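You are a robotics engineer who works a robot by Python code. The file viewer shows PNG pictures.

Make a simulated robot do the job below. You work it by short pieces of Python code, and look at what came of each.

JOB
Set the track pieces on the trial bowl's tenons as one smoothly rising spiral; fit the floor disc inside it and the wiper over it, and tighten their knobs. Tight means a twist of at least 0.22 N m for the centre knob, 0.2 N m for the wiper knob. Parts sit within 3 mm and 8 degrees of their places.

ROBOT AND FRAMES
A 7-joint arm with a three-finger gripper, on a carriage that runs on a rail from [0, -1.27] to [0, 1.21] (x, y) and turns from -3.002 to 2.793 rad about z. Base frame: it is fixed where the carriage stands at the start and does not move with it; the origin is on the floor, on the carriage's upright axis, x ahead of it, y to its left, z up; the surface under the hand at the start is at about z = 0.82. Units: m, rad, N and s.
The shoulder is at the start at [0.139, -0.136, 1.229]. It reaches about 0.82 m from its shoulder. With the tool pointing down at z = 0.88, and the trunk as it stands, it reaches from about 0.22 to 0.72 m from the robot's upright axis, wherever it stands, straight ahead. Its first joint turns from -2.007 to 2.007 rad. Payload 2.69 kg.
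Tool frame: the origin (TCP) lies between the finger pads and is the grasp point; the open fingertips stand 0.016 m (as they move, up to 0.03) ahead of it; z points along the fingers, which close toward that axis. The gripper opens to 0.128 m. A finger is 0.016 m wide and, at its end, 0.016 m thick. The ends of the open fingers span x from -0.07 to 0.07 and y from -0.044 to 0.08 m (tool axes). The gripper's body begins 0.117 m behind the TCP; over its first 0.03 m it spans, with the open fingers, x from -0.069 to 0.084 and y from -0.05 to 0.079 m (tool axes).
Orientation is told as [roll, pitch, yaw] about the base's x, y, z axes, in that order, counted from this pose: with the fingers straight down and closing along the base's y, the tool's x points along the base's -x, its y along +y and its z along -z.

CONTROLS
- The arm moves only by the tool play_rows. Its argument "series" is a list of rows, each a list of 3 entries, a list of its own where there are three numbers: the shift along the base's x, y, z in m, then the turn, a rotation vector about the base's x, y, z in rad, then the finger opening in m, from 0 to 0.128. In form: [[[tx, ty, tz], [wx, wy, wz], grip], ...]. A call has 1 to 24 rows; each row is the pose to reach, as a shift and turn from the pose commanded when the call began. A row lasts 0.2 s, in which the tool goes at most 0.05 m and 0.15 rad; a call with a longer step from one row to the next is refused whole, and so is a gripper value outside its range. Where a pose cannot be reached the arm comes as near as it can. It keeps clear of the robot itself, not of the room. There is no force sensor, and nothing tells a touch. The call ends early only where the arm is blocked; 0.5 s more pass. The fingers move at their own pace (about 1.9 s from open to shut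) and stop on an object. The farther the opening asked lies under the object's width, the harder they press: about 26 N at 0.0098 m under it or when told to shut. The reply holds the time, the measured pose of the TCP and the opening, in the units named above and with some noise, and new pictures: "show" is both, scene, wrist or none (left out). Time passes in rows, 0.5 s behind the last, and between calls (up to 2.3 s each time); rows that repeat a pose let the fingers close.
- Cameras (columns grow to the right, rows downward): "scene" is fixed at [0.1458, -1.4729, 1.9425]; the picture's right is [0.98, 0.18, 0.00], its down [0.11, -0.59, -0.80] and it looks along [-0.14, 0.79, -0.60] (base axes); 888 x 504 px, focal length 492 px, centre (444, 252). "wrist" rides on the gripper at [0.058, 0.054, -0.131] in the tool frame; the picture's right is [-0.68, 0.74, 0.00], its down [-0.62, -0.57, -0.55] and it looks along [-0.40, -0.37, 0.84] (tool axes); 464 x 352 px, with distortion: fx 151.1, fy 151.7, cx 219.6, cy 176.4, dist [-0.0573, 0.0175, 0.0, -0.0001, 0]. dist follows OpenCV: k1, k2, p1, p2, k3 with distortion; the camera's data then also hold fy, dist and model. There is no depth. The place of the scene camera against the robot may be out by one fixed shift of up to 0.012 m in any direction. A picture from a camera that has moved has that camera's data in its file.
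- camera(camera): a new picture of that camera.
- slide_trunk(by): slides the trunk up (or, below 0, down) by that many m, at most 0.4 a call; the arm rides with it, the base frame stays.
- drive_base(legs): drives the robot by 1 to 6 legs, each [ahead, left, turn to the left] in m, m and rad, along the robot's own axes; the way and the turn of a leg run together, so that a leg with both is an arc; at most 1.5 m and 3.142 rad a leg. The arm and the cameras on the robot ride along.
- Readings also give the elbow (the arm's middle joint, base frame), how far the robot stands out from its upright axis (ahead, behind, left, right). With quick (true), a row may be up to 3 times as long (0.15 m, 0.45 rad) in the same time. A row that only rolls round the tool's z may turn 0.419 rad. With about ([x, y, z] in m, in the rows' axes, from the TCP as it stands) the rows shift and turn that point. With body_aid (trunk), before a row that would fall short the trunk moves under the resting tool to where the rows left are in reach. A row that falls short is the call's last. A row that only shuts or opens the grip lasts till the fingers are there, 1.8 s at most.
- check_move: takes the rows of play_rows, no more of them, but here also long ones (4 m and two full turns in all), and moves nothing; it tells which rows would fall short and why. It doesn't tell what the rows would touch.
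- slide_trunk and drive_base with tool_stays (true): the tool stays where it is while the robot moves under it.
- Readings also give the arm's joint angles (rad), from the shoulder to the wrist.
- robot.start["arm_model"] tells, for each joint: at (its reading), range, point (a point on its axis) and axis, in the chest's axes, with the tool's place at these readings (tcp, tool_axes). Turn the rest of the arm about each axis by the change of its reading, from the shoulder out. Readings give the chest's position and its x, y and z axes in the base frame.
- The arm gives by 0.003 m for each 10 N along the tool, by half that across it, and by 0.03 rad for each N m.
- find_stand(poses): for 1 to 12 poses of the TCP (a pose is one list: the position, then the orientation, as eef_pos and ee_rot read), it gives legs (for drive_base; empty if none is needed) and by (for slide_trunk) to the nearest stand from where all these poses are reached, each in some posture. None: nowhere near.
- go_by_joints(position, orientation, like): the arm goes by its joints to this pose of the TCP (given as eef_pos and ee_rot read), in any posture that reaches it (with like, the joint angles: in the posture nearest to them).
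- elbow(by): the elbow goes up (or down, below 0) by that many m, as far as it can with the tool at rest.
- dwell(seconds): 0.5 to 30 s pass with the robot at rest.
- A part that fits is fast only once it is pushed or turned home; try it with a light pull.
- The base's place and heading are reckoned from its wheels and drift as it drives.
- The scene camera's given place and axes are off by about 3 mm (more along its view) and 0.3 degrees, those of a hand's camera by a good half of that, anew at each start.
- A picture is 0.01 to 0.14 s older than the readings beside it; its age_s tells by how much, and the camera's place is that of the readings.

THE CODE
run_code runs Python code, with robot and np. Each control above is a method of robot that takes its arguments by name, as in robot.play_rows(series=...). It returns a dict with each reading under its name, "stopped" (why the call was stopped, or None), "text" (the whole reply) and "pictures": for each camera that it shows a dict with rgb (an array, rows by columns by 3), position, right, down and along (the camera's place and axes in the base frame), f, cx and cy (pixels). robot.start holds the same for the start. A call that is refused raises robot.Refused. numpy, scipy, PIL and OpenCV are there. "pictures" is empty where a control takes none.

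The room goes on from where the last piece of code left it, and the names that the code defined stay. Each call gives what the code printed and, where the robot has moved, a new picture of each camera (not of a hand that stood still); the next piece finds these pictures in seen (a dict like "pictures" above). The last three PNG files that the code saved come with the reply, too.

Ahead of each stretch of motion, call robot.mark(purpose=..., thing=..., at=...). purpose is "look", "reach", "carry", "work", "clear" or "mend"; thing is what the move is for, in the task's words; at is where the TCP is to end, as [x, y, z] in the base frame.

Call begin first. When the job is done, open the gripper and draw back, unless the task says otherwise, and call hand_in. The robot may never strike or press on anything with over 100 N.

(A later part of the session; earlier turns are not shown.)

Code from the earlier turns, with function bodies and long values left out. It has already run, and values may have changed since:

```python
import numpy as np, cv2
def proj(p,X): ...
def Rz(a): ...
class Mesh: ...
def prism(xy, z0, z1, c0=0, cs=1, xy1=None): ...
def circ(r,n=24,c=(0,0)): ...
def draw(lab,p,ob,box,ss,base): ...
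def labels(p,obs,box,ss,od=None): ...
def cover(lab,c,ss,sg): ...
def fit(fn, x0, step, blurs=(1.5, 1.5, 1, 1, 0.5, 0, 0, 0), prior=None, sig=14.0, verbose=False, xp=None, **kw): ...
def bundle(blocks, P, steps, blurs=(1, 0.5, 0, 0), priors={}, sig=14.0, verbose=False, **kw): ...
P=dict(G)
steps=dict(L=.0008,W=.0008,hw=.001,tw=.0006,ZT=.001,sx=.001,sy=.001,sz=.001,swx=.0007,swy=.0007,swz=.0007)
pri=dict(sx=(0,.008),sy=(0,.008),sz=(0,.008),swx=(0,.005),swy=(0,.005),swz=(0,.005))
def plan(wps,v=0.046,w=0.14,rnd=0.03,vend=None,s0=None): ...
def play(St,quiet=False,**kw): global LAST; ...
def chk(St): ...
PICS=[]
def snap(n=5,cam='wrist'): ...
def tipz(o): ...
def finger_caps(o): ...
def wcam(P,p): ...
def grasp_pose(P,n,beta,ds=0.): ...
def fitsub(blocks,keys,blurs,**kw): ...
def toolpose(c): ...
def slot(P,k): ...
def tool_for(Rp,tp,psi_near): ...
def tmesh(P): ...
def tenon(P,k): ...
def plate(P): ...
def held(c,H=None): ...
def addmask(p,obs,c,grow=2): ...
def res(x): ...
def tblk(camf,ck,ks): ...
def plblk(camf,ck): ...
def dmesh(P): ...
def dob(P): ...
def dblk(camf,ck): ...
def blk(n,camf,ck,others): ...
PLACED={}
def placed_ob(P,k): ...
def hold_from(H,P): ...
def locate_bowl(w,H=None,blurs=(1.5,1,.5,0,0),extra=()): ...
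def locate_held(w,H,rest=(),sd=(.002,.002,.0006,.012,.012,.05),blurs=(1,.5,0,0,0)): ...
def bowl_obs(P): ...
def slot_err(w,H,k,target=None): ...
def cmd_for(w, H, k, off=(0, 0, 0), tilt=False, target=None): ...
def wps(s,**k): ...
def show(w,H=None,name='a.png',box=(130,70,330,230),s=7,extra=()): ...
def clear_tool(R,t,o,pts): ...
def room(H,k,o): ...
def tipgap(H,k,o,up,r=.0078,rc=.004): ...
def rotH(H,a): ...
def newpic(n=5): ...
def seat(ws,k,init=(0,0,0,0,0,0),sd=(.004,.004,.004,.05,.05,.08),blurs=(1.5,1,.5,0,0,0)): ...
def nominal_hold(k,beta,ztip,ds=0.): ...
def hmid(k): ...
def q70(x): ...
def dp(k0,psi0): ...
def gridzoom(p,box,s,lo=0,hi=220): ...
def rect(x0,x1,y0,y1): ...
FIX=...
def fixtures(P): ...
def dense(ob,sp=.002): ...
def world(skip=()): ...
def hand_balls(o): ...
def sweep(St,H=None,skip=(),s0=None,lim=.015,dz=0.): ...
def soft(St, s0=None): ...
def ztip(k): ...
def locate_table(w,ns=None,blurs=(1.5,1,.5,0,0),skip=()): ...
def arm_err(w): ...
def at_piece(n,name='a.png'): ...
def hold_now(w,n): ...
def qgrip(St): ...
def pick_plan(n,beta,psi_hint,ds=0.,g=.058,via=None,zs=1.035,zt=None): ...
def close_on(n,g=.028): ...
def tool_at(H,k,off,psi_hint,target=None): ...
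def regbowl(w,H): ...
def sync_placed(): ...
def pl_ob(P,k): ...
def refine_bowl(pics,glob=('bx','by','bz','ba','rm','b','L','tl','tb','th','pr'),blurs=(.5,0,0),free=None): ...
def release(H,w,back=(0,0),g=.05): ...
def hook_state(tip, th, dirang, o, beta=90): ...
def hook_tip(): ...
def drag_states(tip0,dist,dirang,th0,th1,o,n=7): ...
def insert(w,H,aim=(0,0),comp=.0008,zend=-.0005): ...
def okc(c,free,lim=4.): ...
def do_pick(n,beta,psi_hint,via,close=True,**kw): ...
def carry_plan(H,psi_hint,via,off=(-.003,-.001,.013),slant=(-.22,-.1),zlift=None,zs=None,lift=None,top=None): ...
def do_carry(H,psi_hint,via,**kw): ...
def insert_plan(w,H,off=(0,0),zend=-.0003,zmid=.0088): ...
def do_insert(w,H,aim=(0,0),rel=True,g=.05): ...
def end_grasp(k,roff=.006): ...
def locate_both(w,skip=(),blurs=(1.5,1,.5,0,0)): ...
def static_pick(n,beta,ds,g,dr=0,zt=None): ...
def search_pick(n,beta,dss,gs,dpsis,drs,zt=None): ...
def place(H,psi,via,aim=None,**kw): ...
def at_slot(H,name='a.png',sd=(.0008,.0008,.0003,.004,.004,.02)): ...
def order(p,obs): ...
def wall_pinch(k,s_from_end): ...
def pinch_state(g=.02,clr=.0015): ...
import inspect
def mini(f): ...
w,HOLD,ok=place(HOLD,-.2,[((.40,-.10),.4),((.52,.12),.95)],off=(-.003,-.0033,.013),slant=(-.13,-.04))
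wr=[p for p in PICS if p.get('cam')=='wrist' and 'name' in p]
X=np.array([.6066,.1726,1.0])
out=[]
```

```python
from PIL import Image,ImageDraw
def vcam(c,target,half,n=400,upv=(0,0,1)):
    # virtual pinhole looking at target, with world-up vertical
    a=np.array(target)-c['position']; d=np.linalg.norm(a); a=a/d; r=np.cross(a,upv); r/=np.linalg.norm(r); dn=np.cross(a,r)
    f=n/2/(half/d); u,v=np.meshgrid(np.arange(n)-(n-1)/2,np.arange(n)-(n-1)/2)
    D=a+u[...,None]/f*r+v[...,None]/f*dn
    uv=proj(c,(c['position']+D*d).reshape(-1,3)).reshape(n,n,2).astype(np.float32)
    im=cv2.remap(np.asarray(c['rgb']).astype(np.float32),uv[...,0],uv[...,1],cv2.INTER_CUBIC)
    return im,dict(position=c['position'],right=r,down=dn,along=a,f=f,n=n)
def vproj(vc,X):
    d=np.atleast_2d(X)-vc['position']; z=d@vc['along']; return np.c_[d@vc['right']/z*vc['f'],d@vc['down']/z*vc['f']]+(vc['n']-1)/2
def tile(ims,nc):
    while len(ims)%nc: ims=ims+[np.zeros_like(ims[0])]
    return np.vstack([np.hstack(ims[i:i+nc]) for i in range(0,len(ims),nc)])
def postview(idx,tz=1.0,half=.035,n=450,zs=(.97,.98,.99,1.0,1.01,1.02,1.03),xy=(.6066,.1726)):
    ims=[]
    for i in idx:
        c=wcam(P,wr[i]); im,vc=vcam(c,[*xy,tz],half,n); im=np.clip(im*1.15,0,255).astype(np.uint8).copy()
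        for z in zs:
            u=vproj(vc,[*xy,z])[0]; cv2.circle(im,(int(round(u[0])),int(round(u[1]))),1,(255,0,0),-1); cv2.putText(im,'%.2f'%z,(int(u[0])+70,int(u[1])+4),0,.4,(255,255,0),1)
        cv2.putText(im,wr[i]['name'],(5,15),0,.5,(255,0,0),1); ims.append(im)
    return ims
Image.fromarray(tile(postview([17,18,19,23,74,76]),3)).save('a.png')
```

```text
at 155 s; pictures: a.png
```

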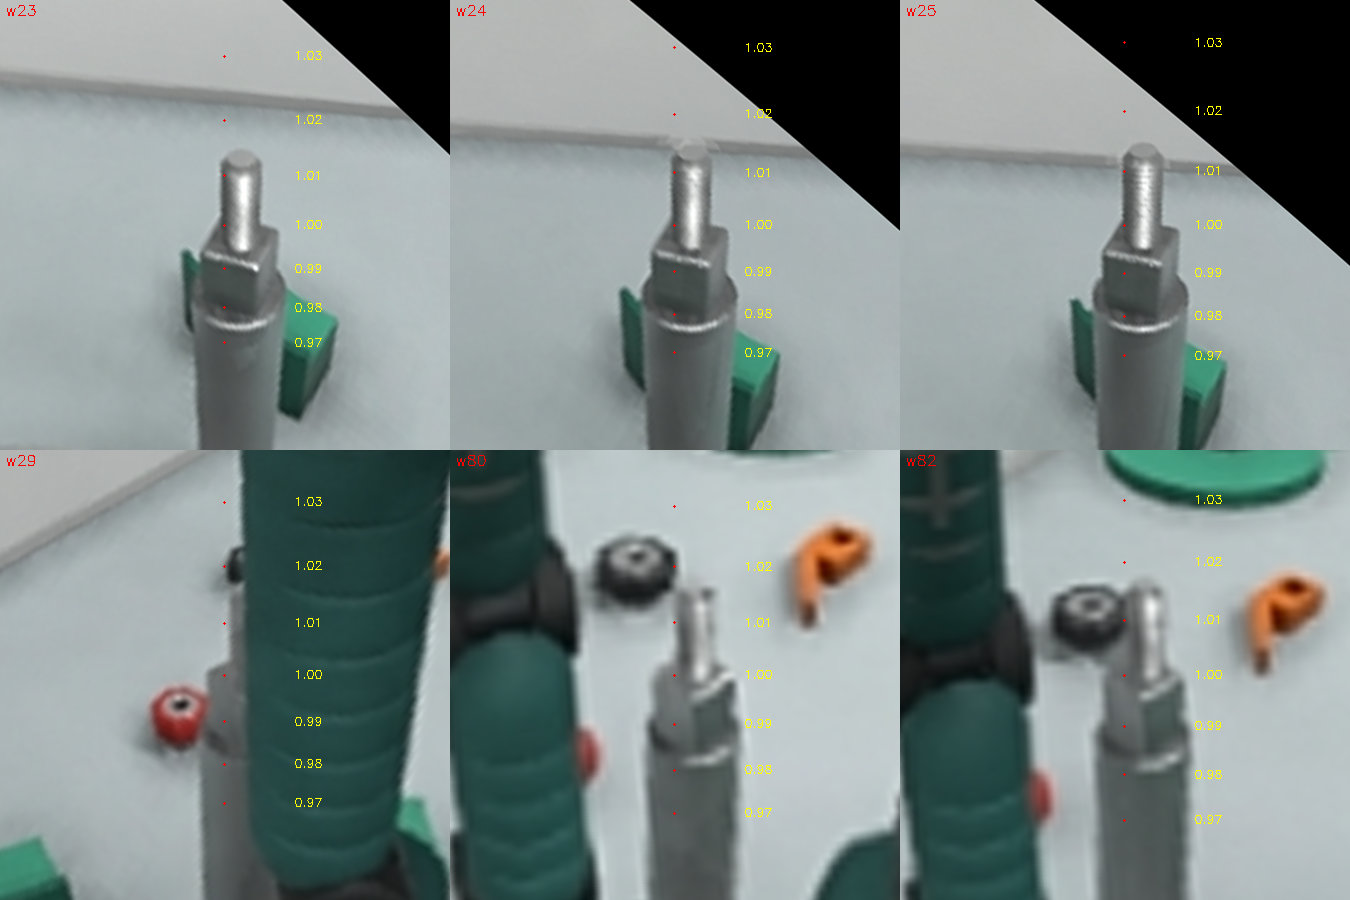

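```python
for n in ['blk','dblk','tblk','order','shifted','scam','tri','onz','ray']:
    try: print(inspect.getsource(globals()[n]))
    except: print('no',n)
for f in [bundle,prism,dmesh,dob,Mesh.__init__,draw,labels,cover,world,locate_held,held,hold_now,slot_err,cmd_for,tool_at]: mini(f)
```

```text
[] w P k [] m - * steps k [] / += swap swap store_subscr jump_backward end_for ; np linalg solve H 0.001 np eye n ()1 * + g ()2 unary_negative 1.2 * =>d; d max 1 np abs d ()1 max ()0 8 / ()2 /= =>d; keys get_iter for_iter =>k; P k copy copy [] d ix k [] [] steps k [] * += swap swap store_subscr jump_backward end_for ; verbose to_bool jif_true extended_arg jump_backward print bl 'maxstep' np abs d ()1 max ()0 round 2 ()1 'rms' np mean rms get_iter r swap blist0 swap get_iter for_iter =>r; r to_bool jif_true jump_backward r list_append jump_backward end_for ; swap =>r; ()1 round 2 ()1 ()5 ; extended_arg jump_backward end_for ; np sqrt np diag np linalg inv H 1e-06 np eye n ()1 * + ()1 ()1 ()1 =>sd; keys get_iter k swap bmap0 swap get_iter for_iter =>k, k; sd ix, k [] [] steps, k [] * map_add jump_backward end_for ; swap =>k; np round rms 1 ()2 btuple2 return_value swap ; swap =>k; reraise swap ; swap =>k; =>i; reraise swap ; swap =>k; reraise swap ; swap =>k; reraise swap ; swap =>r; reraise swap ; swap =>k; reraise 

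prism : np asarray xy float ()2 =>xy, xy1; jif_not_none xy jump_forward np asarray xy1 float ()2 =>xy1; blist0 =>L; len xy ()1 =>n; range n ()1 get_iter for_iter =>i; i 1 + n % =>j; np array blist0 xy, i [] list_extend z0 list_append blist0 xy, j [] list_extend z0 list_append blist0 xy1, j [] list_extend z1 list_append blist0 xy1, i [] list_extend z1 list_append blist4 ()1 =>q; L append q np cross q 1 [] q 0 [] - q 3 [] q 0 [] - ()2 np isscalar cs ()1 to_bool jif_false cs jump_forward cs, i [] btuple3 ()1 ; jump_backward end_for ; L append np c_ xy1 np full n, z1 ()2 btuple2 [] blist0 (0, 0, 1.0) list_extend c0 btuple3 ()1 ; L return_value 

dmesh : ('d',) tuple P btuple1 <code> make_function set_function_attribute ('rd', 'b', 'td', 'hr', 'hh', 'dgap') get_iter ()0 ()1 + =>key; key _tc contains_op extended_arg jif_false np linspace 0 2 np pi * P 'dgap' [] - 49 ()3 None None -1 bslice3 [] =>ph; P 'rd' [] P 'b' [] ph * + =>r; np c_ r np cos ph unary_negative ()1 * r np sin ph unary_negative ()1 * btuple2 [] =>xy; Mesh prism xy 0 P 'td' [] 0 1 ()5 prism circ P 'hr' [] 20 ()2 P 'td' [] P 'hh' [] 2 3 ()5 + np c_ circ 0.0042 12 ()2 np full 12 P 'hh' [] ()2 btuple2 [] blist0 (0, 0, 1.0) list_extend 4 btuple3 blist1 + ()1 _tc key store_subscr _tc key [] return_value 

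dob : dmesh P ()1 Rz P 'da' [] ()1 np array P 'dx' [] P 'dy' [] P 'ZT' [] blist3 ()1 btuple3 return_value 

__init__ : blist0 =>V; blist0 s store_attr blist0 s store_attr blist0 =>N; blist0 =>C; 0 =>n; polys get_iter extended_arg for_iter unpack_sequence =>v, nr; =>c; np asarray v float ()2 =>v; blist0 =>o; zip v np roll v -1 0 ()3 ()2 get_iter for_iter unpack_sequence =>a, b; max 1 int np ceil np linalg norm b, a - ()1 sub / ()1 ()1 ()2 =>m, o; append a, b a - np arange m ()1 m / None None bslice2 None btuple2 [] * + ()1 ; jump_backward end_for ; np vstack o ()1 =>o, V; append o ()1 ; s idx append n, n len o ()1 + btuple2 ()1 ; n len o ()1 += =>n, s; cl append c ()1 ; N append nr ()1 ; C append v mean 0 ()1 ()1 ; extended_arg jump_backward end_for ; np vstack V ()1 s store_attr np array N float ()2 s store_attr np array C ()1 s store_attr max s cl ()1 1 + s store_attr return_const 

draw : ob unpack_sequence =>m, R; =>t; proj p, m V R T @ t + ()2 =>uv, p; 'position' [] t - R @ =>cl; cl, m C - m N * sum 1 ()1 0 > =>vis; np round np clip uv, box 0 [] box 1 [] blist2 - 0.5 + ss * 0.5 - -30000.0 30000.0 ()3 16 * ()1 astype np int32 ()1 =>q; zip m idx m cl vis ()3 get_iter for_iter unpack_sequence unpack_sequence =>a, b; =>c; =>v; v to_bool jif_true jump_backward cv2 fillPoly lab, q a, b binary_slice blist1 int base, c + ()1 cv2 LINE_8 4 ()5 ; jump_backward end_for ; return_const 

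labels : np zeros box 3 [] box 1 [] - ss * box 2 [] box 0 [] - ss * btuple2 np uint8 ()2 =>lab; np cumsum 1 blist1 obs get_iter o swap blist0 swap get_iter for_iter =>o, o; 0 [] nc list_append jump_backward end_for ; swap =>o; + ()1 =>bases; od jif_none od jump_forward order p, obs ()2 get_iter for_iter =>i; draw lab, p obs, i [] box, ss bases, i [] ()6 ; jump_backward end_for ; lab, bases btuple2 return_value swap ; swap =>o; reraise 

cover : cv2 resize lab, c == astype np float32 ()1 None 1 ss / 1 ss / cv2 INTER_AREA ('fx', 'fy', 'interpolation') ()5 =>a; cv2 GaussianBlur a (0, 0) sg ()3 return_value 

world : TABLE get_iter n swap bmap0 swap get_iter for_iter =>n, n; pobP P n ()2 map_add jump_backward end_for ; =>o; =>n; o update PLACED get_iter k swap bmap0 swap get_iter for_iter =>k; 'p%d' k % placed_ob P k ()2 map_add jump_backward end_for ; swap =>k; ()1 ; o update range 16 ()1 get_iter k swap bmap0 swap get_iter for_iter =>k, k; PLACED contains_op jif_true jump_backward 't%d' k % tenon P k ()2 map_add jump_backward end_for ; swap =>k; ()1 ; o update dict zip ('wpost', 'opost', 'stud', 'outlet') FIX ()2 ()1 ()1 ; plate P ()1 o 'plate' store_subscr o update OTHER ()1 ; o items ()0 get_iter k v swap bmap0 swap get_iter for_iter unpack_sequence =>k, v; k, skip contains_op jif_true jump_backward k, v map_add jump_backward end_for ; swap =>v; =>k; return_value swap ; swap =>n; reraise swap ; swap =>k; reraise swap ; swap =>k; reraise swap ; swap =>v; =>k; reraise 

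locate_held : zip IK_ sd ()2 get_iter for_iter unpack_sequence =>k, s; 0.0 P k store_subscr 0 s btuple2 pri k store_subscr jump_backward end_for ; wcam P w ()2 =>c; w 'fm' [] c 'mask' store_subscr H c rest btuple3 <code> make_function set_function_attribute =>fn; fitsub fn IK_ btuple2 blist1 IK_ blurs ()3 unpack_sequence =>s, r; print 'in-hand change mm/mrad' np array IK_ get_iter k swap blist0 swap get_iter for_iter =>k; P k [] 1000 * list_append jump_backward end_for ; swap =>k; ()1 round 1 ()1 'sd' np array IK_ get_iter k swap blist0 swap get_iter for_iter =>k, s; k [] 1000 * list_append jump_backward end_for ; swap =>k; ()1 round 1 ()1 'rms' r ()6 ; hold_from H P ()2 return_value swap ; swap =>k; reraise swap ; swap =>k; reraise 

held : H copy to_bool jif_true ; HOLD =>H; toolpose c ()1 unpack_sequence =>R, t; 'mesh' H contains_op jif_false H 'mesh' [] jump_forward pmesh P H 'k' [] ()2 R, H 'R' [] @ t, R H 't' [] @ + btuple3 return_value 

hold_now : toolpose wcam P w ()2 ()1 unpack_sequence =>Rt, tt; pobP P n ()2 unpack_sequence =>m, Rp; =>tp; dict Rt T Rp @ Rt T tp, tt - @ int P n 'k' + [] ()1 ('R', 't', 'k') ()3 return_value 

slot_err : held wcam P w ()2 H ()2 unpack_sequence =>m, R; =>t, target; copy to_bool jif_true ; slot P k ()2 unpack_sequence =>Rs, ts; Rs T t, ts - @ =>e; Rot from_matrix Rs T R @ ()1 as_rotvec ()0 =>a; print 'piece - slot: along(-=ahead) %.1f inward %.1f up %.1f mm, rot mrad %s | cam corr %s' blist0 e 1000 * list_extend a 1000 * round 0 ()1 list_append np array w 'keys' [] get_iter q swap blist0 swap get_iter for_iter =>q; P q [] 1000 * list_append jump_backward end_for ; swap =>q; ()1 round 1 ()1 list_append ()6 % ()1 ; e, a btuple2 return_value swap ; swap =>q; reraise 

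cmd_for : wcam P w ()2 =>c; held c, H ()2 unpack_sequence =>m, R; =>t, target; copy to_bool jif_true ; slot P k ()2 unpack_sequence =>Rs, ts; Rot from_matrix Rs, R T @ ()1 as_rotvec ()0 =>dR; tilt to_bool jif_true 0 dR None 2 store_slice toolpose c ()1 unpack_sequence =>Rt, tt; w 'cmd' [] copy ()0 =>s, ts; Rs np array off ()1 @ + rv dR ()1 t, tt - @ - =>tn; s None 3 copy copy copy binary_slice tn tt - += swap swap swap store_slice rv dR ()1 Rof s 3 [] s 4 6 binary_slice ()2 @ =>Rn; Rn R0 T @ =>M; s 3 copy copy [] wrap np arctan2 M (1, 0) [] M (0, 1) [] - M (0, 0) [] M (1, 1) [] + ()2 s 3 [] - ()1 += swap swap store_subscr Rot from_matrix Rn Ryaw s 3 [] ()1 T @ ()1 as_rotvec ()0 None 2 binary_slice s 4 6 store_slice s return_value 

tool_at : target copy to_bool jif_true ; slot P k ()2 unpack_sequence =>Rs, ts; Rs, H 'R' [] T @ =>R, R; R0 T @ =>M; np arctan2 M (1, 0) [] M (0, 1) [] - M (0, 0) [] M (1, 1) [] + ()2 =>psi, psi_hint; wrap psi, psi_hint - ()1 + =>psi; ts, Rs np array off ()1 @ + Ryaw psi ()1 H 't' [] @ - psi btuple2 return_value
at 155 s; pictures: none, as the robot has not moved
```

```python
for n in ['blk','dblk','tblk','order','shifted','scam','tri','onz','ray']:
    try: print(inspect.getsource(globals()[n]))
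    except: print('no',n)
for f in [bundle,fit,locate_bowl,sweep,hand_balls,finger_caps,tipz,newpic,plan,soft,play,snap]: mini(f)
```

```text
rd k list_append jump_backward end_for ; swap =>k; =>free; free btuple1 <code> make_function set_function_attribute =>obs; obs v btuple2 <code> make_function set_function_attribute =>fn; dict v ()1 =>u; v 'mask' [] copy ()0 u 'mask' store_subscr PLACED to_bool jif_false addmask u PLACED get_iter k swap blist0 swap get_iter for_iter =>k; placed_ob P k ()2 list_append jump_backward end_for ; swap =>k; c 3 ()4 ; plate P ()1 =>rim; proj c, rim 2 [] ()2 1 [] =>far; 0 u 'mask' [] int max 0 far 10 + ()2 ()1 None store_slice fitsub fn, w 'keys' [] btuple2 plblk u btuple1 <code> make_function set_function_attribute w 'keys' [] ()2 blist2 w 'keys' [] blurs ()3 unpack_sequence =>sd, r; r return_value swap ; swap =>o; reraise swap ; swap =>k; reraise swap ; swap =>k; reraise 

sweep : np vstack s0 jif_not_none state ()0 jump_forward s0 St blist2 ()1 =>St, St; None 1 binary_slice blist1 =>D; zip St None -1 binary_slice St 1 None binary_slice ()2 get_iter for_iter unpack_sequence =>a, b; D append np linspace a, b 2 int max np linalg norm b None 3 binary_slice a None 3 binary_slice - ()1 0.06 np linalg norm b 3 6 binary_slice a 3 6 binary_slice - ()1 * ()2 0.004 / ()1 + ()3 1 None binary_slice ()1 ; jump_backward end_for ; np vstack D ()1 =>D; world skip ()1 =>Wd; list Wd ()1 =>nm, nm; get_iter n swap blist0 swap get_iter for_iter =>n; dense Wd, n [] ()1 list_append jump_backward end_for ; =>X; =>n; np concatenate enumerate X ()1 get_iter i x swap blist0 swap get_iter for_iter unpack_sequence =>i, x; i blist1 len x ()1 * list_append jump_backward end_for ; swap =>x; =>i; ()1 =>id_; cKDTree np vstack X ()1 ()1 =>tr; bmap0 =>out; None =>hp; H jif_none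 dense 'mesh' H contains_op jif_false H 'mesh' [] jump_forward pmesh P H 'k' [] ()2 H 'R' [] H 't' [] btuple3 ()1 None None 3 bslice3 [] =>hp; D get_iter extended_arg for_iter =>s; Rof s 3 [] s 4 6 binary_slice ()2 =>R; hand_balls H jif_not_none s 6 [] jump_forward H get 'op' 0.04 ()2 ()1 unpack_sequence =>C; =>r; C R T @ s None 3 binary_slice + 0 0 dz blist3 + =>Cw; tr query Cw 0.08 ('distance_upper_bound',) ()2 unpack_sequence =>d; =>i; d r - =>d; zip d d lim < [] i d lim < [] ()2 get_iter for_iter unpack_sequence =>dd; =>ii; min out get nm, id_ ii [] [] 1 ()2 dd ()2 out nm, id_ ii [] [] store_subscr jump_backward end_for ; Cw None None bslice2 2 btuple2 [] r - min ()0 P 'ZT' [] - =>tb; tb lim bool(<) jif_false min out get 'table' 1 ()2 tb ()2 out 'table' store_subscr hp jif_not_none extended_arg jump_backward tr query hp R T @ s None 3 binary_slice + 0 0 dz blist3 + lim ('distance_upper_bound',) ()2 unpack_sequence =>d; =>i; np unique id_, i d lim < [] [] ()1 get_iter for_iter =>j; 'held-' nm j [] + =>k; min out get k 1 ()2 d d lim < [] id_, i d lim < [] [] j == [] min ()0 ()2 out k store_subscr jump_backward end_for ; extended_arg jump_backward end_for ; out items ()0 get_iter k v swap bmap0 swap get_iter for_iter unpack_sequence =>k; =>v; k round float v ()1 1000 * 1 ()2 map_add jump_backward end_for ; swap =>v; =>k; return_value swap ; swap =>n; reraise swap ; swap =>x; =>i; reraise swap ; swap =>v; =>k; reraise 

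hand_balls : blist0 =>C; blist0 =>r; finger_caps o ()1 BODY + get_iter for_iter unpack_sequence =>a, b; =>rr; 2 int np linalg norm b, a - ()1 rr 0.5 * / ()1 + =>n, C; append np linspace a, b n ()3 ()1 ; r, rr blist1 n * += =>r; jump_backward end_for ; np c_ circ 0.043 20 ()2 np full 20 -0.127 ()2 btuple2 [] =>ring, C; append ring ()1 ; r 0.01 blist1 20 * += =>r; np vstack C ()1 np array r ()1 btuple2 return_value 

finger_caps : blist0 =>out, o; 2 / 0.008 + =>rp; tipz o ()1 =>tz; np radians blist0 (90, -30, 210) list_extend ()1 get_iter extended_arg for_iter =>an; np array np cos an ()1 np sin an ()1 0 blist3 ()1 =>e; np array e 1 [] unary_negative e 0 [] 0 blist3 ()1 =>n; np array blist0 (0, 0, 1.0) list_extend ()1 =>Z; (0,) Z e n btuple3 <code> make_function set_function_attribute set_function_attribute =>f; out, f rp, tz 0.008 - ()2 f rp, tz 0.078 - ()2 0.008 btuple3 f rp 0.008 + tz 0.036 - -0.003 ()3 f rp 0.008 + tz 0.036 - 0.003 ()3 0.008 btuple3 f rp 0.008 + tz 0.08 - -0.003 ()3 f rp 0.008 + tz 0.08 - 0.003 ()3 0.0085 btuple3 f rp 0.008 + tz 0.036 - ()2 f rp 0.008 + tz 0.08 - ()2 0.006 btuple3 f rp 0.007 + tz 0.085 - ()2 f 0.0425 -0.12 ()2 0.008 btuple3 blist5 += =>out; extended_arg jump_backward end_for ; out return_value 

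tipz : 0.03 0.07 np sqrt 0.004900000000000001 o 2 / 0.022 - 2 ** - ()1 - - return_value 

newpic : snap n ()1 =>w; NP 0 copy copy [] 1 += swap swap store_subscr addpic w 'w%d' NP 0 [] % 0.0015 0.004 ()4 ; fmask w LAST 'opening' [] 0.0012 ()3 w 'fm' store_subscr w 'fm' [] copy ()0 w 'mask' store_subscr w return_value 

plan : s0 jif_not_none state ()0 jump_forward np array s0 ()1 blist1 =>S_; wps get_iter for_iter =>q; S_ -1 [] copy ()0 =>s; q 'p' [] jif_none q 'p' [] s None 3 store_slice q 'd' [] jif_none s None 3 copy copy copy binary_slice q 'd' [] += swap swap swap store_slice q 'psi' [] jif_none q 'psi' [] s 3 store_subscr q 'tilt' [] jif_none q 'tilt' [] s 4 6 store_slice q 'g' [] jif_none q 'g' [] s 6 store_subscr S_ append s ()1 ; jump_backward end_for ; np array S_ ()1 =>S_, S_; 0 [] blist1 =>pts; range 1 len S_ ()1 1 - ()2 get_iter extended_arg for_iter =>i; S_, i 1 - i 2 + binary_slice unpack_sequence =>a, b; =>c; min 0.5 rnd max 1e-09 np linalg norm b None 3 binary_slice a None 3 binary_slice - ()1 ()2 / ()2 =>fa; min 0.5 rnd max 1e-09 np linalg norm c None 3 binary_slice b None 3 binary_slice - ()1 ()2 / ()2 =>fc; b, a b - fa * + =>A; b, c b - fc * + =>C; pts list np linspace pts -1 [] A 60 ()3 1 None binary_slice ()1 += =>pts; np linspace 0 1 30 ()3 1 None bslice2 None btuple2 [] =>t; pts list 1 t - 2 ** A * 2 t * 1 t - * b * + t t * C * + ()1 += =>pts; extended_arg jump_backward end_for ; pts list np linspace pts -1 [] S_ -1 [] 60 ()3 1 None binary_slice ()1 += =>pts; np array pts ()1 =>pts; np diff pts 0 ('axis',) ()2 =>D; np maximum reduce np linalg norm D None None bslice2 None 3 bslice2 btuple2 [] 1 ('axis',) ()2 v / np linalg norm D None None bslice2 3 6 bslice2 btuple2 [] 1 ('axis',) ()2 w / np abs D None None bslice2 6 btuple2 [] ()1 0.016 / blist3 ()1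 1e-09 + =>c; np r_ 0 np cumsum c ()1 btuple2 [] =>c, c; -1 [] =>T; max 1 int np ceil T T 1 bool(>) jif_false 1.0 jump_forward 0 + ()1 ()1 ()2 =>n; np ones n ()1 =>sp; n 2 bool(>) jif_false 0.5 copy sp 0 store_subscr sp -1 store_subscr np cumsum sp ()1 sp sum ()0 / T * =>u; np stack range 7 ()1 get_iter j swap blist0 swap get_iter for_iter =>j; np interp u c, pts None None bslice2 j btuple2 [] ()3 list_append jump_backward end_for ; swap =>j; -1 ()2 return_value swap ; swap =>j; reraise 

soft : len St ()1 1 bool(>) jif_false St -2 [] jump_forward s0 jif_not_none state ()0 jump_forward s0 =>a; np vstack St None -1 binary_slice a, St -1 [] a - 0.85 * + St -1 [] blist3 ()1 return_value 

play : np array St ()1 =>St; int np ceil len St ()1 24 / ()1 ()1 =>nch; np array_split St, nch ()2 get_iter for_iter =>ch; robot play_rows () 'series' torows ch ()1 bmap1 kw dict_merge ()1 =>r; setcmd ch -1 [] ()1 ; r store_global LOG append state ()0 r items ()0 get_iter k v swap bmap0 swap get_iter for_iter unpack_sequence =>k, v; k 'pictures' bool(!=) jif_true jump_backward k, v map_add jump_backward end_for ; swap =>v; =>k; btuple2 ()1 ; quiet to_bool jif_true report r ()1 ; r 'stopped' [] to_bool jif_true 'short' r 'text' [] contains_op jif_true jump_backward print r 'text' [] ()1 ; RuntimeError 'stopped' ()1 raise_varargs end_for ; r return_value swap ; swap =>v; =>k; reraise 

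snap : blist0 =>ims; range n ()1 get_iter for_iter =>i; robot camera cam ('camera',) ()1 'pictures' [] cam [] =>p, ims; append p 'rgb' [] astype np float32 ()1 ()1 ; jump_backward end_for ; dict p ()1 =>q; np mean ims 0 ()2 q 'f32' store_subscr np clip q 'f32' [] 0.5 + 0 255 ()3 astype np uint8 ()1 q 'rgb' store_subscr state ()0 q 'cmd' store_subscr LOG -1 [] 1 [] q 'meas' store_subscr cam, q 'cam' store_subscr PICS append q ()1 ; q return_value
at 155 s; pictures: none, as the robot has not moved
```

```python
mini(bundle)
```

```text
bundle : steps get_iter k swap blist0 swap get_iter for_iter =>k; any k btuple1 <code> make_function set_function_attribute blocks get_iter ()0 ()1 to_bool jif_true k priors contains_op jif_true jump_backward k list_append jump_backward end_for ; =>keys; =>k; enumerate keys ()1 get_iter i k swap bmap0 swap get_iter for_iter unpack_sequence =>i, k; k, i map_add jump_backward end_for ; =>ix; =>i; =>k; len keys ()1 =>n; blurs get_iter extended_arg for_iter =>bl; np zeros n, n btuple2 ()1 =>H; np zeros n ()1 =>g; blist0 =>rms; blocks get_iter extended_arg for_iter unpack_sequence =>fn; =>ks; fn P True ()2 unpack_sequence =>p; =>o; =>na; View p o na bl btuple4 bmap0 kw dict_merge ()1 =>v; v ok to_bool jif_true rms append 0 ()1 ; jump_backward ks get_iter k swap blist0 swap get_iter for_iter =>k, k; ix contains_op jif_true jump_backward k list_append jump_backward end_for ; =>ks; =>k; np zeros v r size len ks ()1 btuple2 ()1 =>J; enumerate ks ()1 get_iter for_iter unpack_sequence =>j; =>k; (1, -1) get_iter for_iter =>sgn; dict P ()1 =>Q; Q k copy copy [] sgn steps k [] * += swap swap store_subscr fn Q False ()2 unpack_sequence =>p; =>o; =>na; J None None bslice2 j btuple2 copy copy [] sgn v delta p o ()2 ravel ()0 * 2 / += swap swap store_subscr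 jump_backward end_for ; jump_backward end_for ; np sqrt v r 2 ** mean 1 ()1 ()1 =>e; np repeat 1 1 e sig 1 bl + * / 2 ** + / 3 ()2 12 sig 2 ** * / =>w; ks get_iter k swap blist0 swap get_iter for_iter =>k, ix; k [] list_append jump_backward end_for ; =>ii; =>k; H np ix_ ii ii ()2 copy copy [] J T J w None None bslice2 None btuple2 [] * @ += swap swap store_subscr g ii copy copy [] J T w v r ravel ()0 * @ += swap swap store_subscr rms append np sqrt e 2 ** mean ()0 ()1 ()1 ; extended_arg jump_backward end_for ; priors items ()0 get_iter for_iter unpack_sequence =>k; unpack_sequence =>m; =>sd; k ix contains_op jif_true jump_backward steps k [] sd / 2 ** =>w; H, ix k [] ix k [] btuple2 copy copy [] w += swap swap store_subscr g, ix k [] copy copy [] w P k [] m - * steps k [] / += swap swap store_subscr jump_backward end_for ; np linalg solve H 0.001 np eye n ()1 * + g ()2 unary_negative 1.2 * =>d; d max 1 np abs d ()1 max ()0 8 / ()2 /= =>d; keys get_iter for_iter =>k; P k copy copy [] d ix k [] [] steps k [] * += swap swap store_subscr jump_backward end_for ; verbose to_bool jif_true extended_arg jump_backward print bl 'maxstep' np abs d ()1 max ()0 round 2 ()1 'rms' np mean rms get_iter r swap blist0 swap get_iter for_iter =>r; r to_bool jif_true jump_backward r list_append jump_backward end_for ; swap =>r; ()1 round 2 ()1 ()5 ; extended_arg jump_backward end_for ; np sqrt np diag np linalg inv H 1e-06 np eye n ()1 * + ()1 ()1 ()1 =>sd; keys get_iter k swap bmap0 swap get_iter for_iter =>k, k; sd ix, k [] [] steps, k [] * map_add jump_backward end_for ; swap =>k; np round rms 1 ()2 btuple2 return_value swap ; swap =>k; reraise swap ; swap =>k; =>i; reraise swap ; swap =>k; reraise swap ; swap =>k; reraise swap ; swap =>r; reraise swap ; swap =>k; reraise
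at 155 s; pictures: none, as the robot has not moved
```

```python
def setp(k,v,st,sd=None):
    P[k]=float(v); steps[k]=st
    if sd: pri[k]=(float(v),sd)
    elif k in pri: pri.pop(k)
UK=['ux','uy','ua','ur','us','ut','uz1','uz2','uz3']
for k,v,st in zip(UK,[.6044,.170,-.26,.0075,.010,.003,.985,.998,1.014],[.0003,.0003,.03,.0003,.0003,.0003,.0005,.0005,.0005]): setp(k,v,st)
_mc={}
def umesh(P,z0=.93):
    key=('u',z0)+tuple(round(P[k],7) for k in UK[3:])
    if key not in _mc:
        s=P['us']/2
        m=Mesh(prism(circ(P['ur'],24),z0,P['uz1'],0,1)+prism(np.array([[-s,-s],[s,-s],[s,s],[-s,s]]),P['uz1'],P['uz2'],2,[3,4,5,6])+prism(circ(P['ut'],16),P['uz2'],P['uz3']-.0008,7,7)[:-1]+prism(circ(P['ut'],16),P['uz3']-.0008,P['uz3'],8,7,xy1=circ(P['ut']-.0008,16))); m.layer=3; _mc[key]=m
    return _mc[key]
def uob(P,z0=.93): return umesh(P,z0),Rz(P['ua']),np.array([P['ux'],P['uy'],0.])
def ublk(p):
    q=dict(p); m=p['fm'].copy(); c=wcam(P,p)
    keep=np.zeros_like(m); pts=proj(c,np.array([[P['ux'],P['uy'],z] for z in np.linspace(.972,1.02,20)]))
    for u in pts: cv2.circle(keep,(int(u[0]),int(u[1])),16,1,-1)
    q['mask']=m*keep
    return (lambda P,full:(wcam(P,q),[uob(P)],1)),UK+p['keys']
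idx=[17,18,19,20,74,75,76,11,12,61,62]
sd,r=fitsub([ublk(wr[i]) for i in idx],UK,(1.5,1,1,.5,.5,0,0,0))
print({k:(round(P[k],5),round(sd[k],5)) for k in UK},r)
def vshow(p,obs,target,half,n=450,gain=1.15,cam=None):
    c=cam or wcam(P,p); im,vc=vcam(c,target,half,n); im=np.clip(im*gain,0,255).astype(np.uint8).copy()
    q=dict(position=vc['position'],right=vc['right'],down=vc['down'],along=vc['along'],f=vc['f'],cx=(n-1)/2,cy=(n-1)/2,rgb=im)
    if obs:
        lab,_=labels(q,obs,(0,0,n,n),1); e=(lab!=np.roll(lab,1,0))|(lab!=np.roll(lab,1,1)); im[e]=(255,40,40)
    cv2.putText(im,p.get('name',''),(5,15),0,.5,(255,255,0),1); return im
Image.fromarray(tile([vshow(wr[i],[uob(P)],[P['ux'],P['uy'],.995],.028) for i in [17,18,20,74,76,12]],3)).save('a.png')
print(np.hypot(P['ux']-P['bx'],P['uy']-P['by']),np.arctan2(P['uy']-P['by'],P['ux']-P['bx']))
```

```text
{'ux': (np.float64(0.60462), np.float64(5e-05)), 'uy': (np.float64(0.16995), np.float64(2e-05)), 'ua': (np.float64(-0.25495), np.float64(0.00806)), 'ur': (np.float64(0.00771), np.float64(3e-05)), 'us': (np.float64(0.00941), np.float64(5e-05)), 'ut': (np.float64(0.00289), np.float64(4e-05)), 'uz1': (np.float64(0.98772), np.float64(0.00013)), 'uz2': (np.float64(0.99859), np.float64(7e-05)), 'uz3': (np.float64(1.01466), np.float64(0.00011))} [19.7 17.9 18.  17.3 15.9 14.2 14.5  0.   0.  14.5 15.4]
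0.1453980383180645 -0.25920718616384697
at 155 s; pictures: a.png
```

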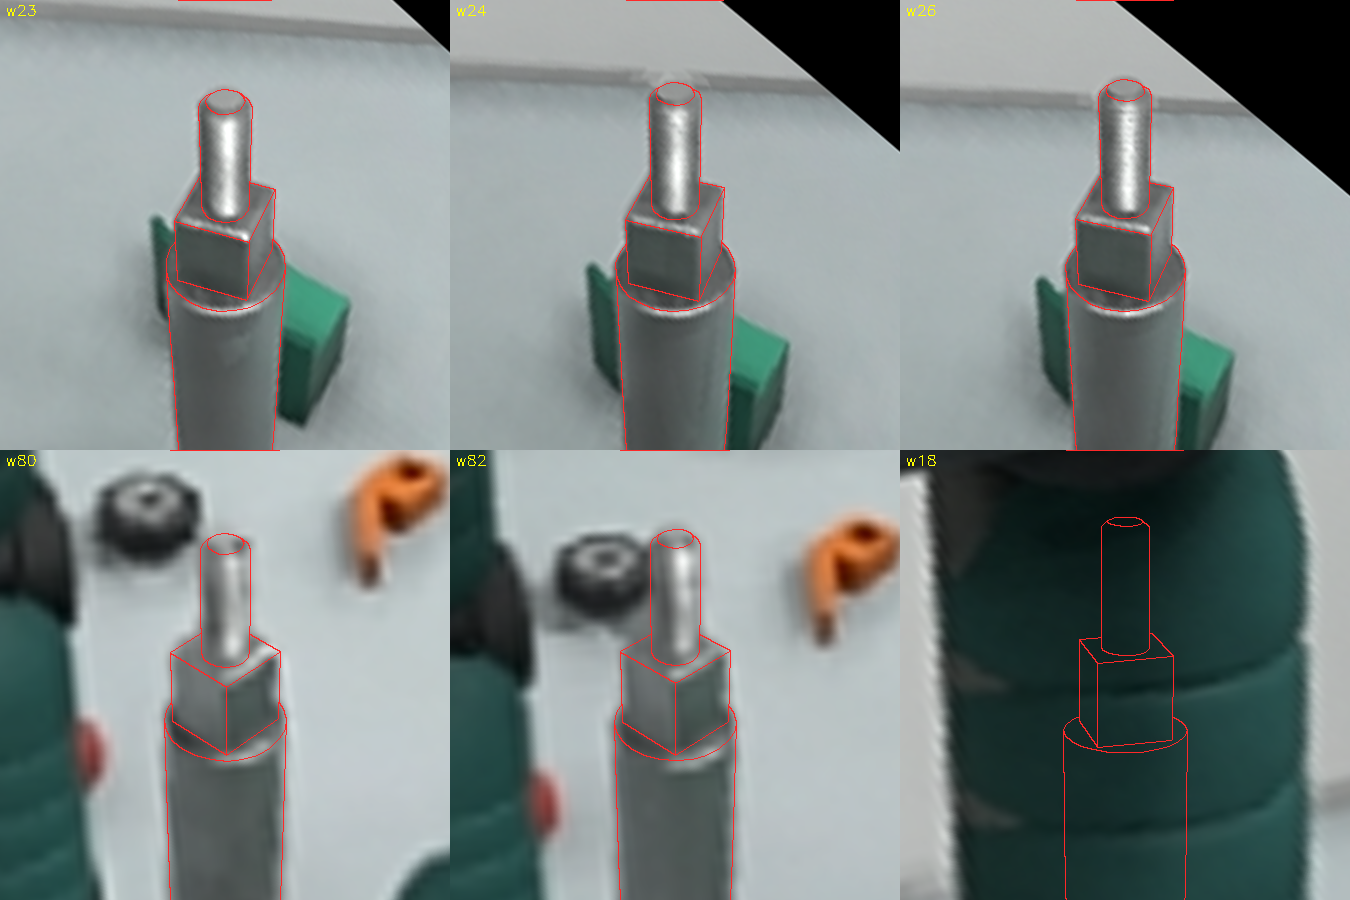

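```python
P['ua']=-.259; P['ur']=.008; P['uz1']=.9872
FIX[0]=uob(P,.899)
for via in ([([.53,.09,1.05],.3)],[([.535,.17,1.05],.1),([.52,.05,1.04],.4)]):
    St=pick_plan('M',-30,-.54,via=via,zs=1.045); print(len(St),sweep(St),chk(St))
print(St[:,:4].round(3))
```

```text
16 {'p12': 3.3, 'wpost': 8.1, 'M': 5.6} every row is in reach
16 {'p12': 3.3, 'M': 5.6} every row is in reach
[[ 0.574  0.242  0.998 -0.184]
 [ 0.568  0.23   1.041 -0.19 ]
 [ 0.546  0.188  1.049 -0.212]
 [ 0.532  0.143  1.048 -0.245]
 [ 0.526  0.095  1.044 -0.288]
 [ 0.519  0.048  1.039 -0.328]
 [ 0.508  0.002  1.03  -0.36 ]
 [ 0.497 -0.043  1.02  -0.389]
 [ 0.486 -0.089  1.01  -0.419]
 [ 0.475 -0.134  1.    -0.449]
 [ 0.464 -0.18   0.99  -0.478]
 [ 0.453 -0.225  0.98  -0.508]
 [ 0.443 -0.269  0.966 -0.536]
 [ 0.439 -0.282  0.922 -0.545]
 [ 0.439 -0.282  0.902 -0.545]
 [ 0.439 -0.282  0.898 -0.545]]
at 155 s; pictures: scene, wrist
```

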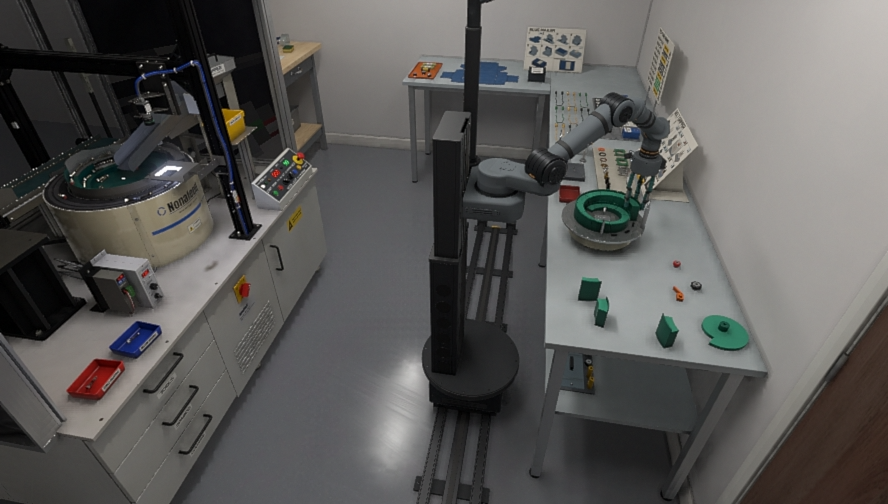

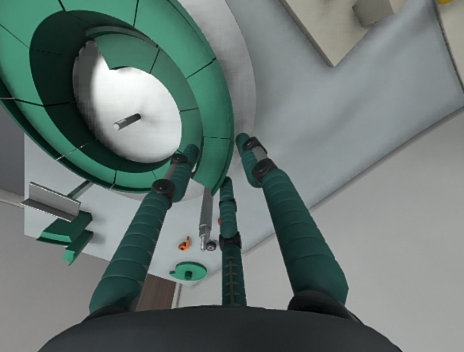

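```python
HOLD=do_pick('M',-30,-.54,[([.535,.17,1.05],.1),([.52,.05,1.04],.4)],zs=1.045)
if HOLD:
  for via in ([((.53,.06),.9)],[((.52,.08),.9)],[((.545,.10),.9)]):
    for sl,off in [((-.13,-.0),(-.003,-.0028,.013)),((-.1,-.02),(-.003,-.003,.013)),((-.05,0),(-.003,-.003,.013))]:
      St=carry_plan(HOLD,-.74,via,off=off,slant=sl); print(via,sl,len(St),sweep(St,HOLD))
```

```text
16 {'p12': 3.3, 'M': 5.6} every row is in reach
t 159.1 cmd [ 0.4395 -0.2821  0.898 ] psi -0.545 | meas-cmd mm [-0.5 -2.6 -0.6] rot [-0.     0.004 -0.   ] open 0.0583 q [1.306, -0.932, 0.85, 1.883, -0.124, 0.476, 0.052] 
{'O': 4.9, 'P': 4.1}
vision-cmd mm [-1.4 -0.6 -1.2] mrad [ 0.5  3.  -1. ]
M moved mm/mrad [-0.1  0.2  0.5] rms [4.8]
t 160.0 cmd [ 0.4395 -0.2821  0.898 ] psi -0.545 | meas-cmd mm [-0.3 -2.7 -0.7] rot [-0.     0.004 -0.   ] open 0.0406 q [1.306, -0.932, 0.85, 1.883, -0.124, 0.476, 0.054] 
M shift on closing [-1.2  0.   7.5] rms [5.4]
hold [ 0.0055 -0.0022  0.0761] 0.0406
[((0.53, 0.06), 0.9)] (-0.13, -0.0) 16 {'held-wpost': 8.2, 'wpost': 5.6, 'held-p12': 5.2, 'held-p3': 3.0, 'held-plate': 13.0}
[((0.53, 0.06), 0.9)] (-0.1, -0.02) 16 {'held-wpost': 7.7, 'wpost': 6.0, 'held-p12': 5.3, 'held-p3': 3.6, 'held-plate': 13.0}
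[((0.53, 0.06), 0.9)] (-0.05, 0) 16 {'held-wpost': 8.0, 'held-p12': 5.3, 'wpost': 7.5, 'held-p3': 3.6, 'held-plate': 13.0}
[((0.52, 0.08), 0.9)] (-0.13, -0.0) 16 {'held-wpost': 8.2, 'wpost': 5.7, 'held-p12': 5.2, 'held-p3': 3.0, 'held-plate': 13.0}
[((0.52, 0.08), 0.9)] (-0.1, -0.02) 16 {'held-wpost': 7.7, 'wpost': 6.1, 'held-p12': 5.3, 'held-p3': 3.6, 'held-plate': 13.0}
[((0.52, 0.08), 0.9)] (-0.05, 0) 16 {'held-wpost': 8.0, 'held-p12': 5.3, 'wpost': 7.5, 'held-p3': 3.6, 'held-plate': 13.0}
[((0.545, 0.1), 0.9)] (-0.13, -0.0) 16 {'held-wpost': 8.2, 'wpost': 5.6, 'held-p12': 5.2, 'held-p3': 3.0, 'held-plate': 13.0}
[((0.545, 0.1), 0.9)] (-0.1, -0.02) 16 {'held-wpost': 7.7, 'wpost': 6.0, 'held-p12': 5.3, 'held-p3': 3.6, 'held-plate': 13.0}
[((0.545, 0.1), 0.9)] (-0.05, 0) 16 {'held-wpost': 8.0, 'held-p12': 5.3, 'wpost': 7.5, 'held-p3': 3.6, 'held-plate': 13.0}
at 160 s; pictures: scene, wrist, b.png
```

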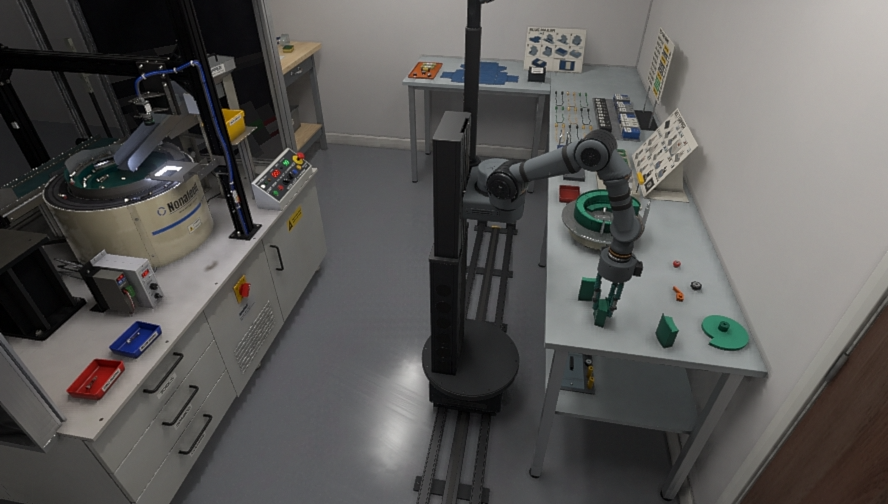

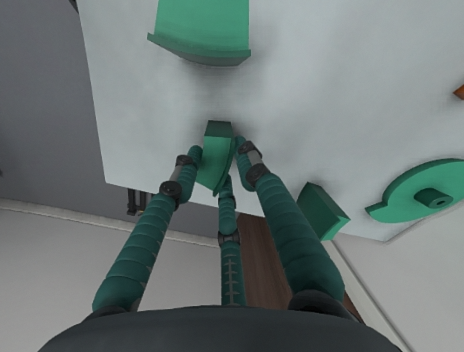

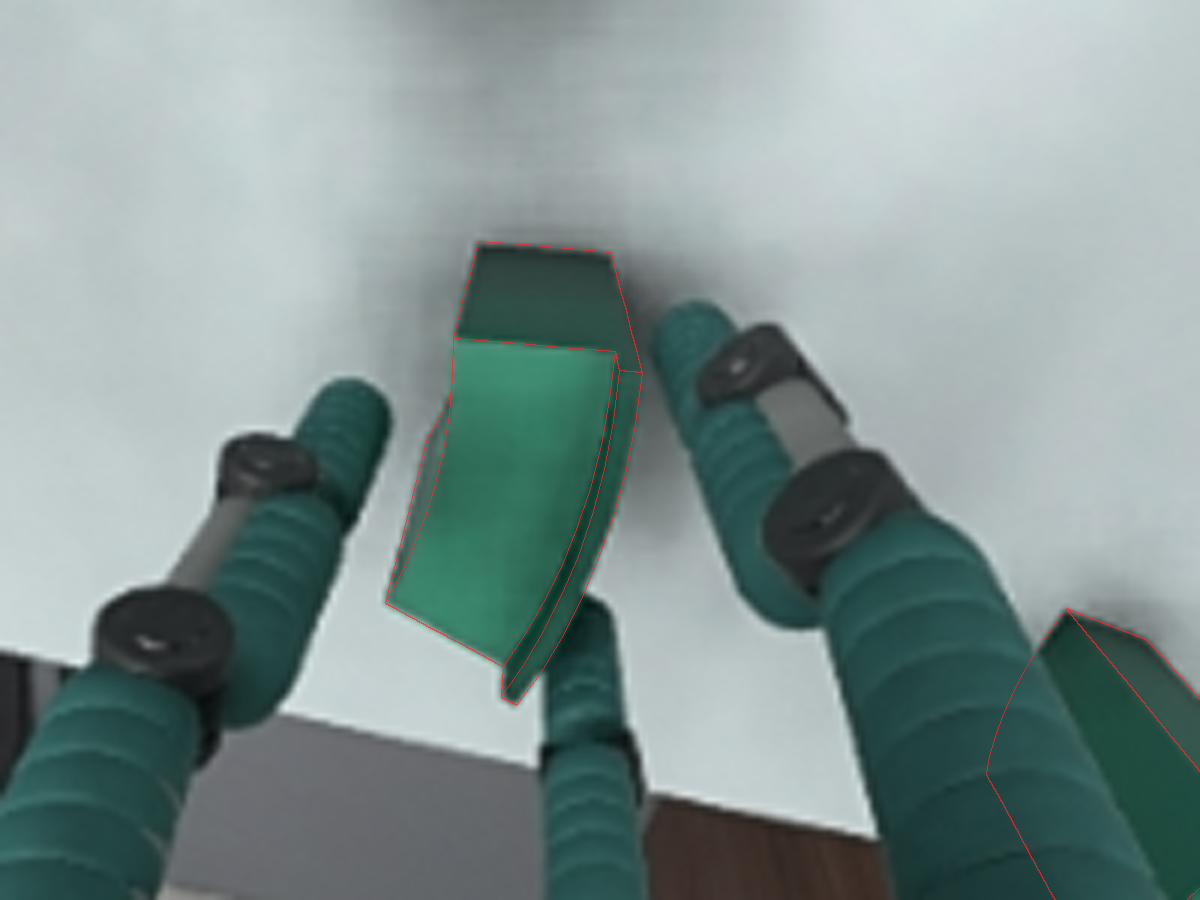

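```python
w,HOLD,ok=place(HOLD,-.74,[((.53,.07),.9)],off=(-.002,-.003,.014),slant=(-.06,0)); print(ok,PLACED.get(13))
```

```text
16 {'held-wpost': 8.0, 'held-p12': 4.3, 'wpost': 8.3, 'held-p3': 3.8, 'held-plate': 14.0} every row is in reach
t 163.6 cmd [0.5803 0.1739 0.9891] psi -0.746 | meas-cmd mm [ 0.1 -2.8  3. ] rot [-0.001 -0.001  0.003] open 0.0406 q [0.419, -0.977, 0.834, 1.37, -0.298, 1.098, 1.007] 
bowl rms [11.1  3.5]
vision-cmd mm [-0.6 -0.2  0.8] mrad [-1.2  3.2 -1.3]
in-hand change mm/mrad [ 0.  -0.1  0.   1.6 -1.  -2.6] sd [0.2 0.2 0.2 3.1 2.7 3.8] rms [6.]
piece - slot: along(-=ahead) -2.6 inward -2.2 up 14.8 mm, rot mrad [0. 4. 1.] | cam corr [-1.3  0.8  1.1  2.   0.9 -3.5]
piece - slot: along(-=ahead) -2.6 inward -2.2 up 14.8 mm, rot mrad [0. 4. 1.] | cam corr [-1.3  0.8  1.1  2.   0.9 -3.5]
t 164.9 cmd [0.5791 0.1768 0.9738] psi -0.747 | meas-cmd mm [-0.2 -2.6  1.4] rot [-0.004 -0.001  0.004] open 0.0406 q [0.421, -0.988, 0.867, 1.377, -0.284, 1.051, 1.03] 
bowl rms [9.8 4.2]
vision-cmd mm [-1.  -0.4  0.5] mrad [-1.9  1.   0.5]
in-hand change mm/mrad [-0.3 -0.4  0.2  3.8 -2.6 -0.3] sd [0.3 0.4 0.4 5.9 4.3 4.2] rms [7.1]
piece - slot: along(-=ahead) -0.9 inward -0.2 up -1.0 mm, rot mrad [-3.  9.  2.] | cam corr [-2.2  0.6 -0.7  0.6  0.2 -5.4]
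t 165.4 cmd [0.5791 0.1768 0.9738] psi -0.747 | meas-cmd mm [-0.3 -2.6  1.3] rot [0.001 0.001 0.   ] open 0.0503 q [0.421, -0.988, 0.867, 1.377, -0.283, 1.051, 1.035] 
seat 13: mm/mrad [-1.5 -0.5 -1.7 -6.7 16.7 -5.6] sd [0.5 0.2 0.4 2.8 6.7 4.2] rms [11.8]
seat 13: mm/mrad [ 0.7  0.3 -0.   0.   0.  -1. ] sd [0.2 0.1 0.  0.1 0.1 4.2] rms [12.8]
True [ 0.0007  0.0003 -0.001 ]
at 165 s; pictures: scene, wrist, a.png
```

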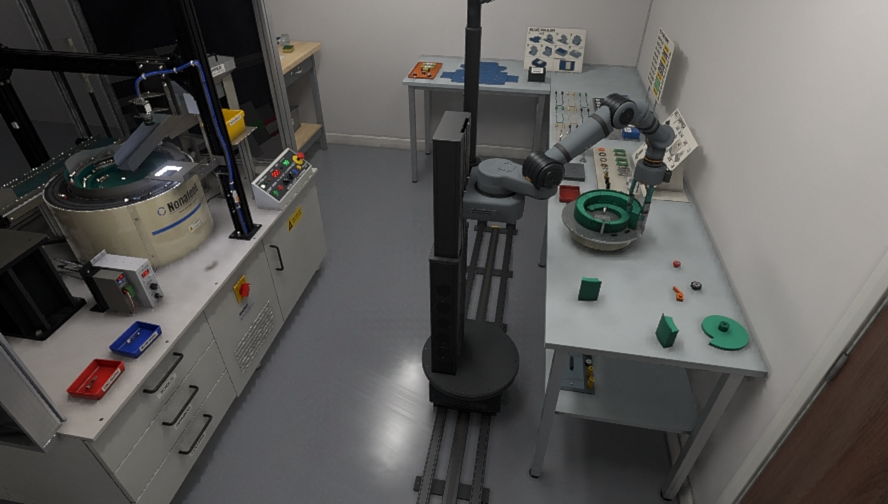

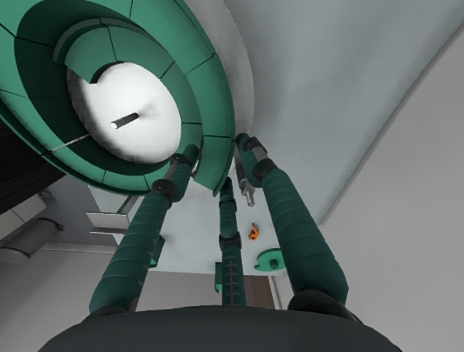

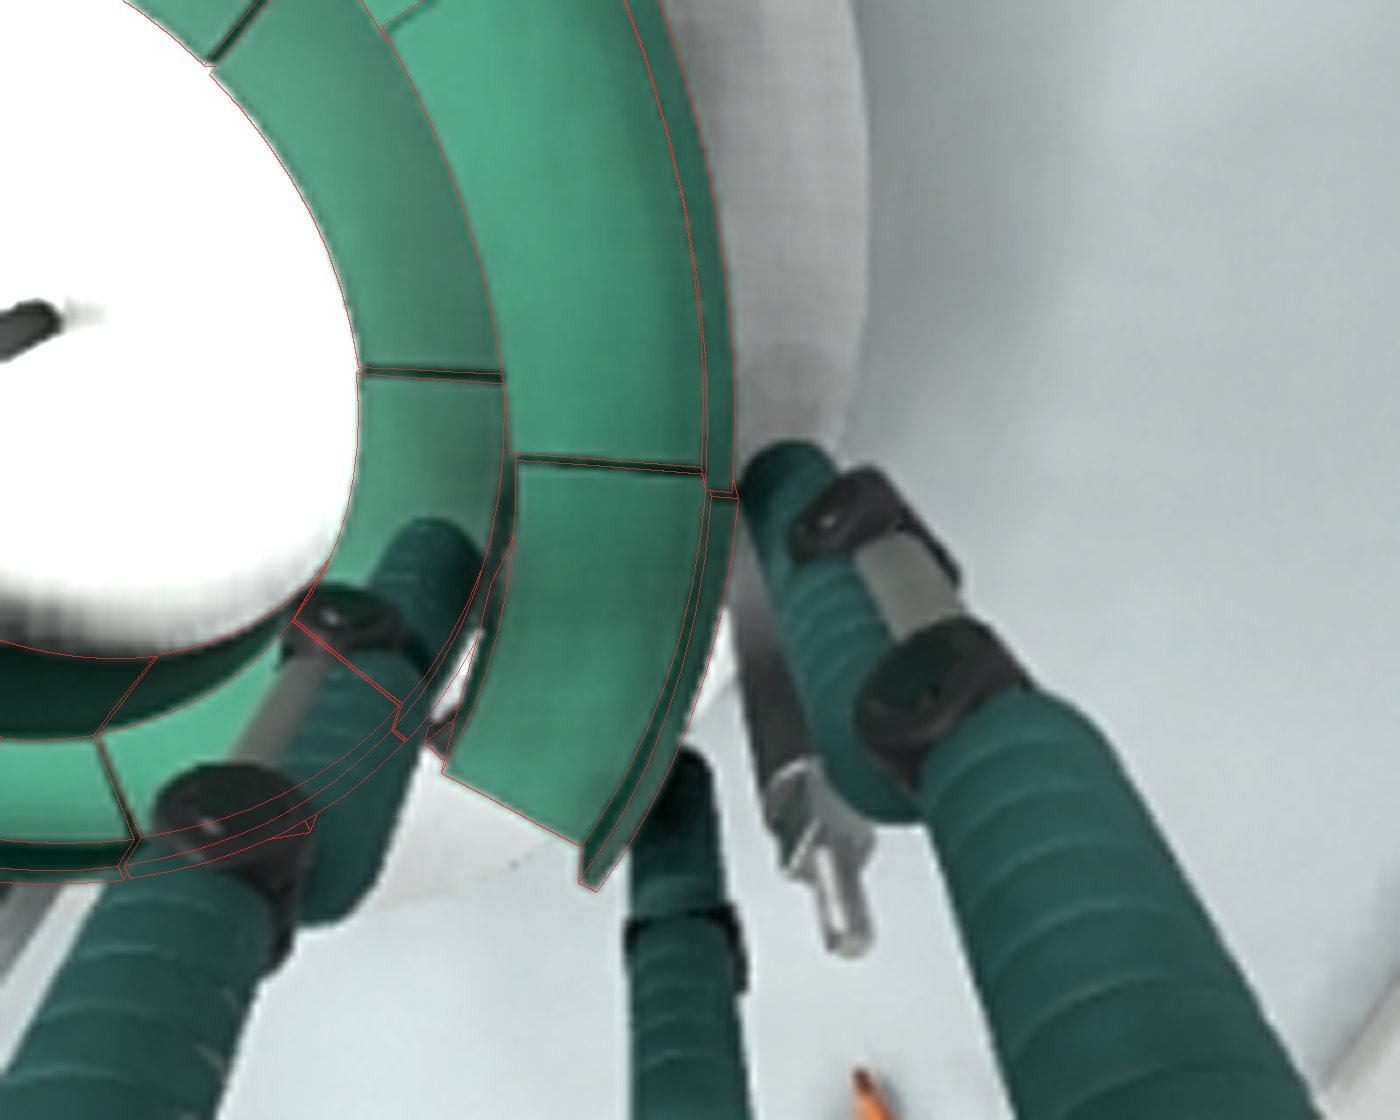

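```python
for beta in (90,-30):
    H,op=nominal_hold(14,beta,ztip(14),0); print(beta,room(H,14,.05),tool_at(H,14,(0,0,0),0),grasp_pose(P,'O',beta))
for zs,via in ((1.06,[([.575,.10,1.06],.15)]),(1.065,None)):
    St=pick_plan('O',90,-1.37,via=via,zs=zs); print(len(St),sweep(St),chk(St))
print(St[:,:4].round(3))
```

```text
90 {('p', 13): 5.9} (array([0.5496, 0.1222, 0.9802]), np.float64(0.8293075467115631)) (array([ 0.6115, -0.3369]), np.float64(-1.3658491365544103), np.float64(0.0414918832866521))
-30 {('p', 13): 5.9} (array([0.5496, 0.1222, 0.9802]), np.float64(-1.2650875556816323)) (array([ 0.6115, -0.3369]), np.float64(-3.4602442389476056), np.float64(0.0414918832866521))
16 {'p13': 3.0, 'wpost': 9.1, 'O': 5.6} every row is in reach
16 {'p13': 3.0, 'wpost': 8.9, 'O': 5.6} every row is in reach
[[ 0.579  0.177  0.997 -0.747]
 [ 0.579  0.175  1.044 -0.75 ]
 [ 0.582  0.135  1.058 -0.797]
 [ 0.585  0.089  1.049 -0.853]
 [ 0.588  0.043  1.041 -0.908]
 [ 0.59  -0.003  1.033 -0.964]
 [ 0.593 -0.049  1.024 -1.019]
 [ 0.596 -0.095  1.016 -1.075]
 [ 0.599 -0.142  1.008 -1.131]
 [ 0.602 -0.188  0.999 -1.186]
 [ 0.605 -0.234  0.991 -1.242]
 [ 0.608 -0.28   0.983 -1.297]
 [ 0.611 -0.324  0.969 -1.351]
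 [ 0.612 -0.337  0.926 -1.366]
 [ 0.612 -0.337  0.906 -1.366]
 [ 0.612 -0.337  0.902 -1.366]]
at 165 s; pictures: scene, wrist
```

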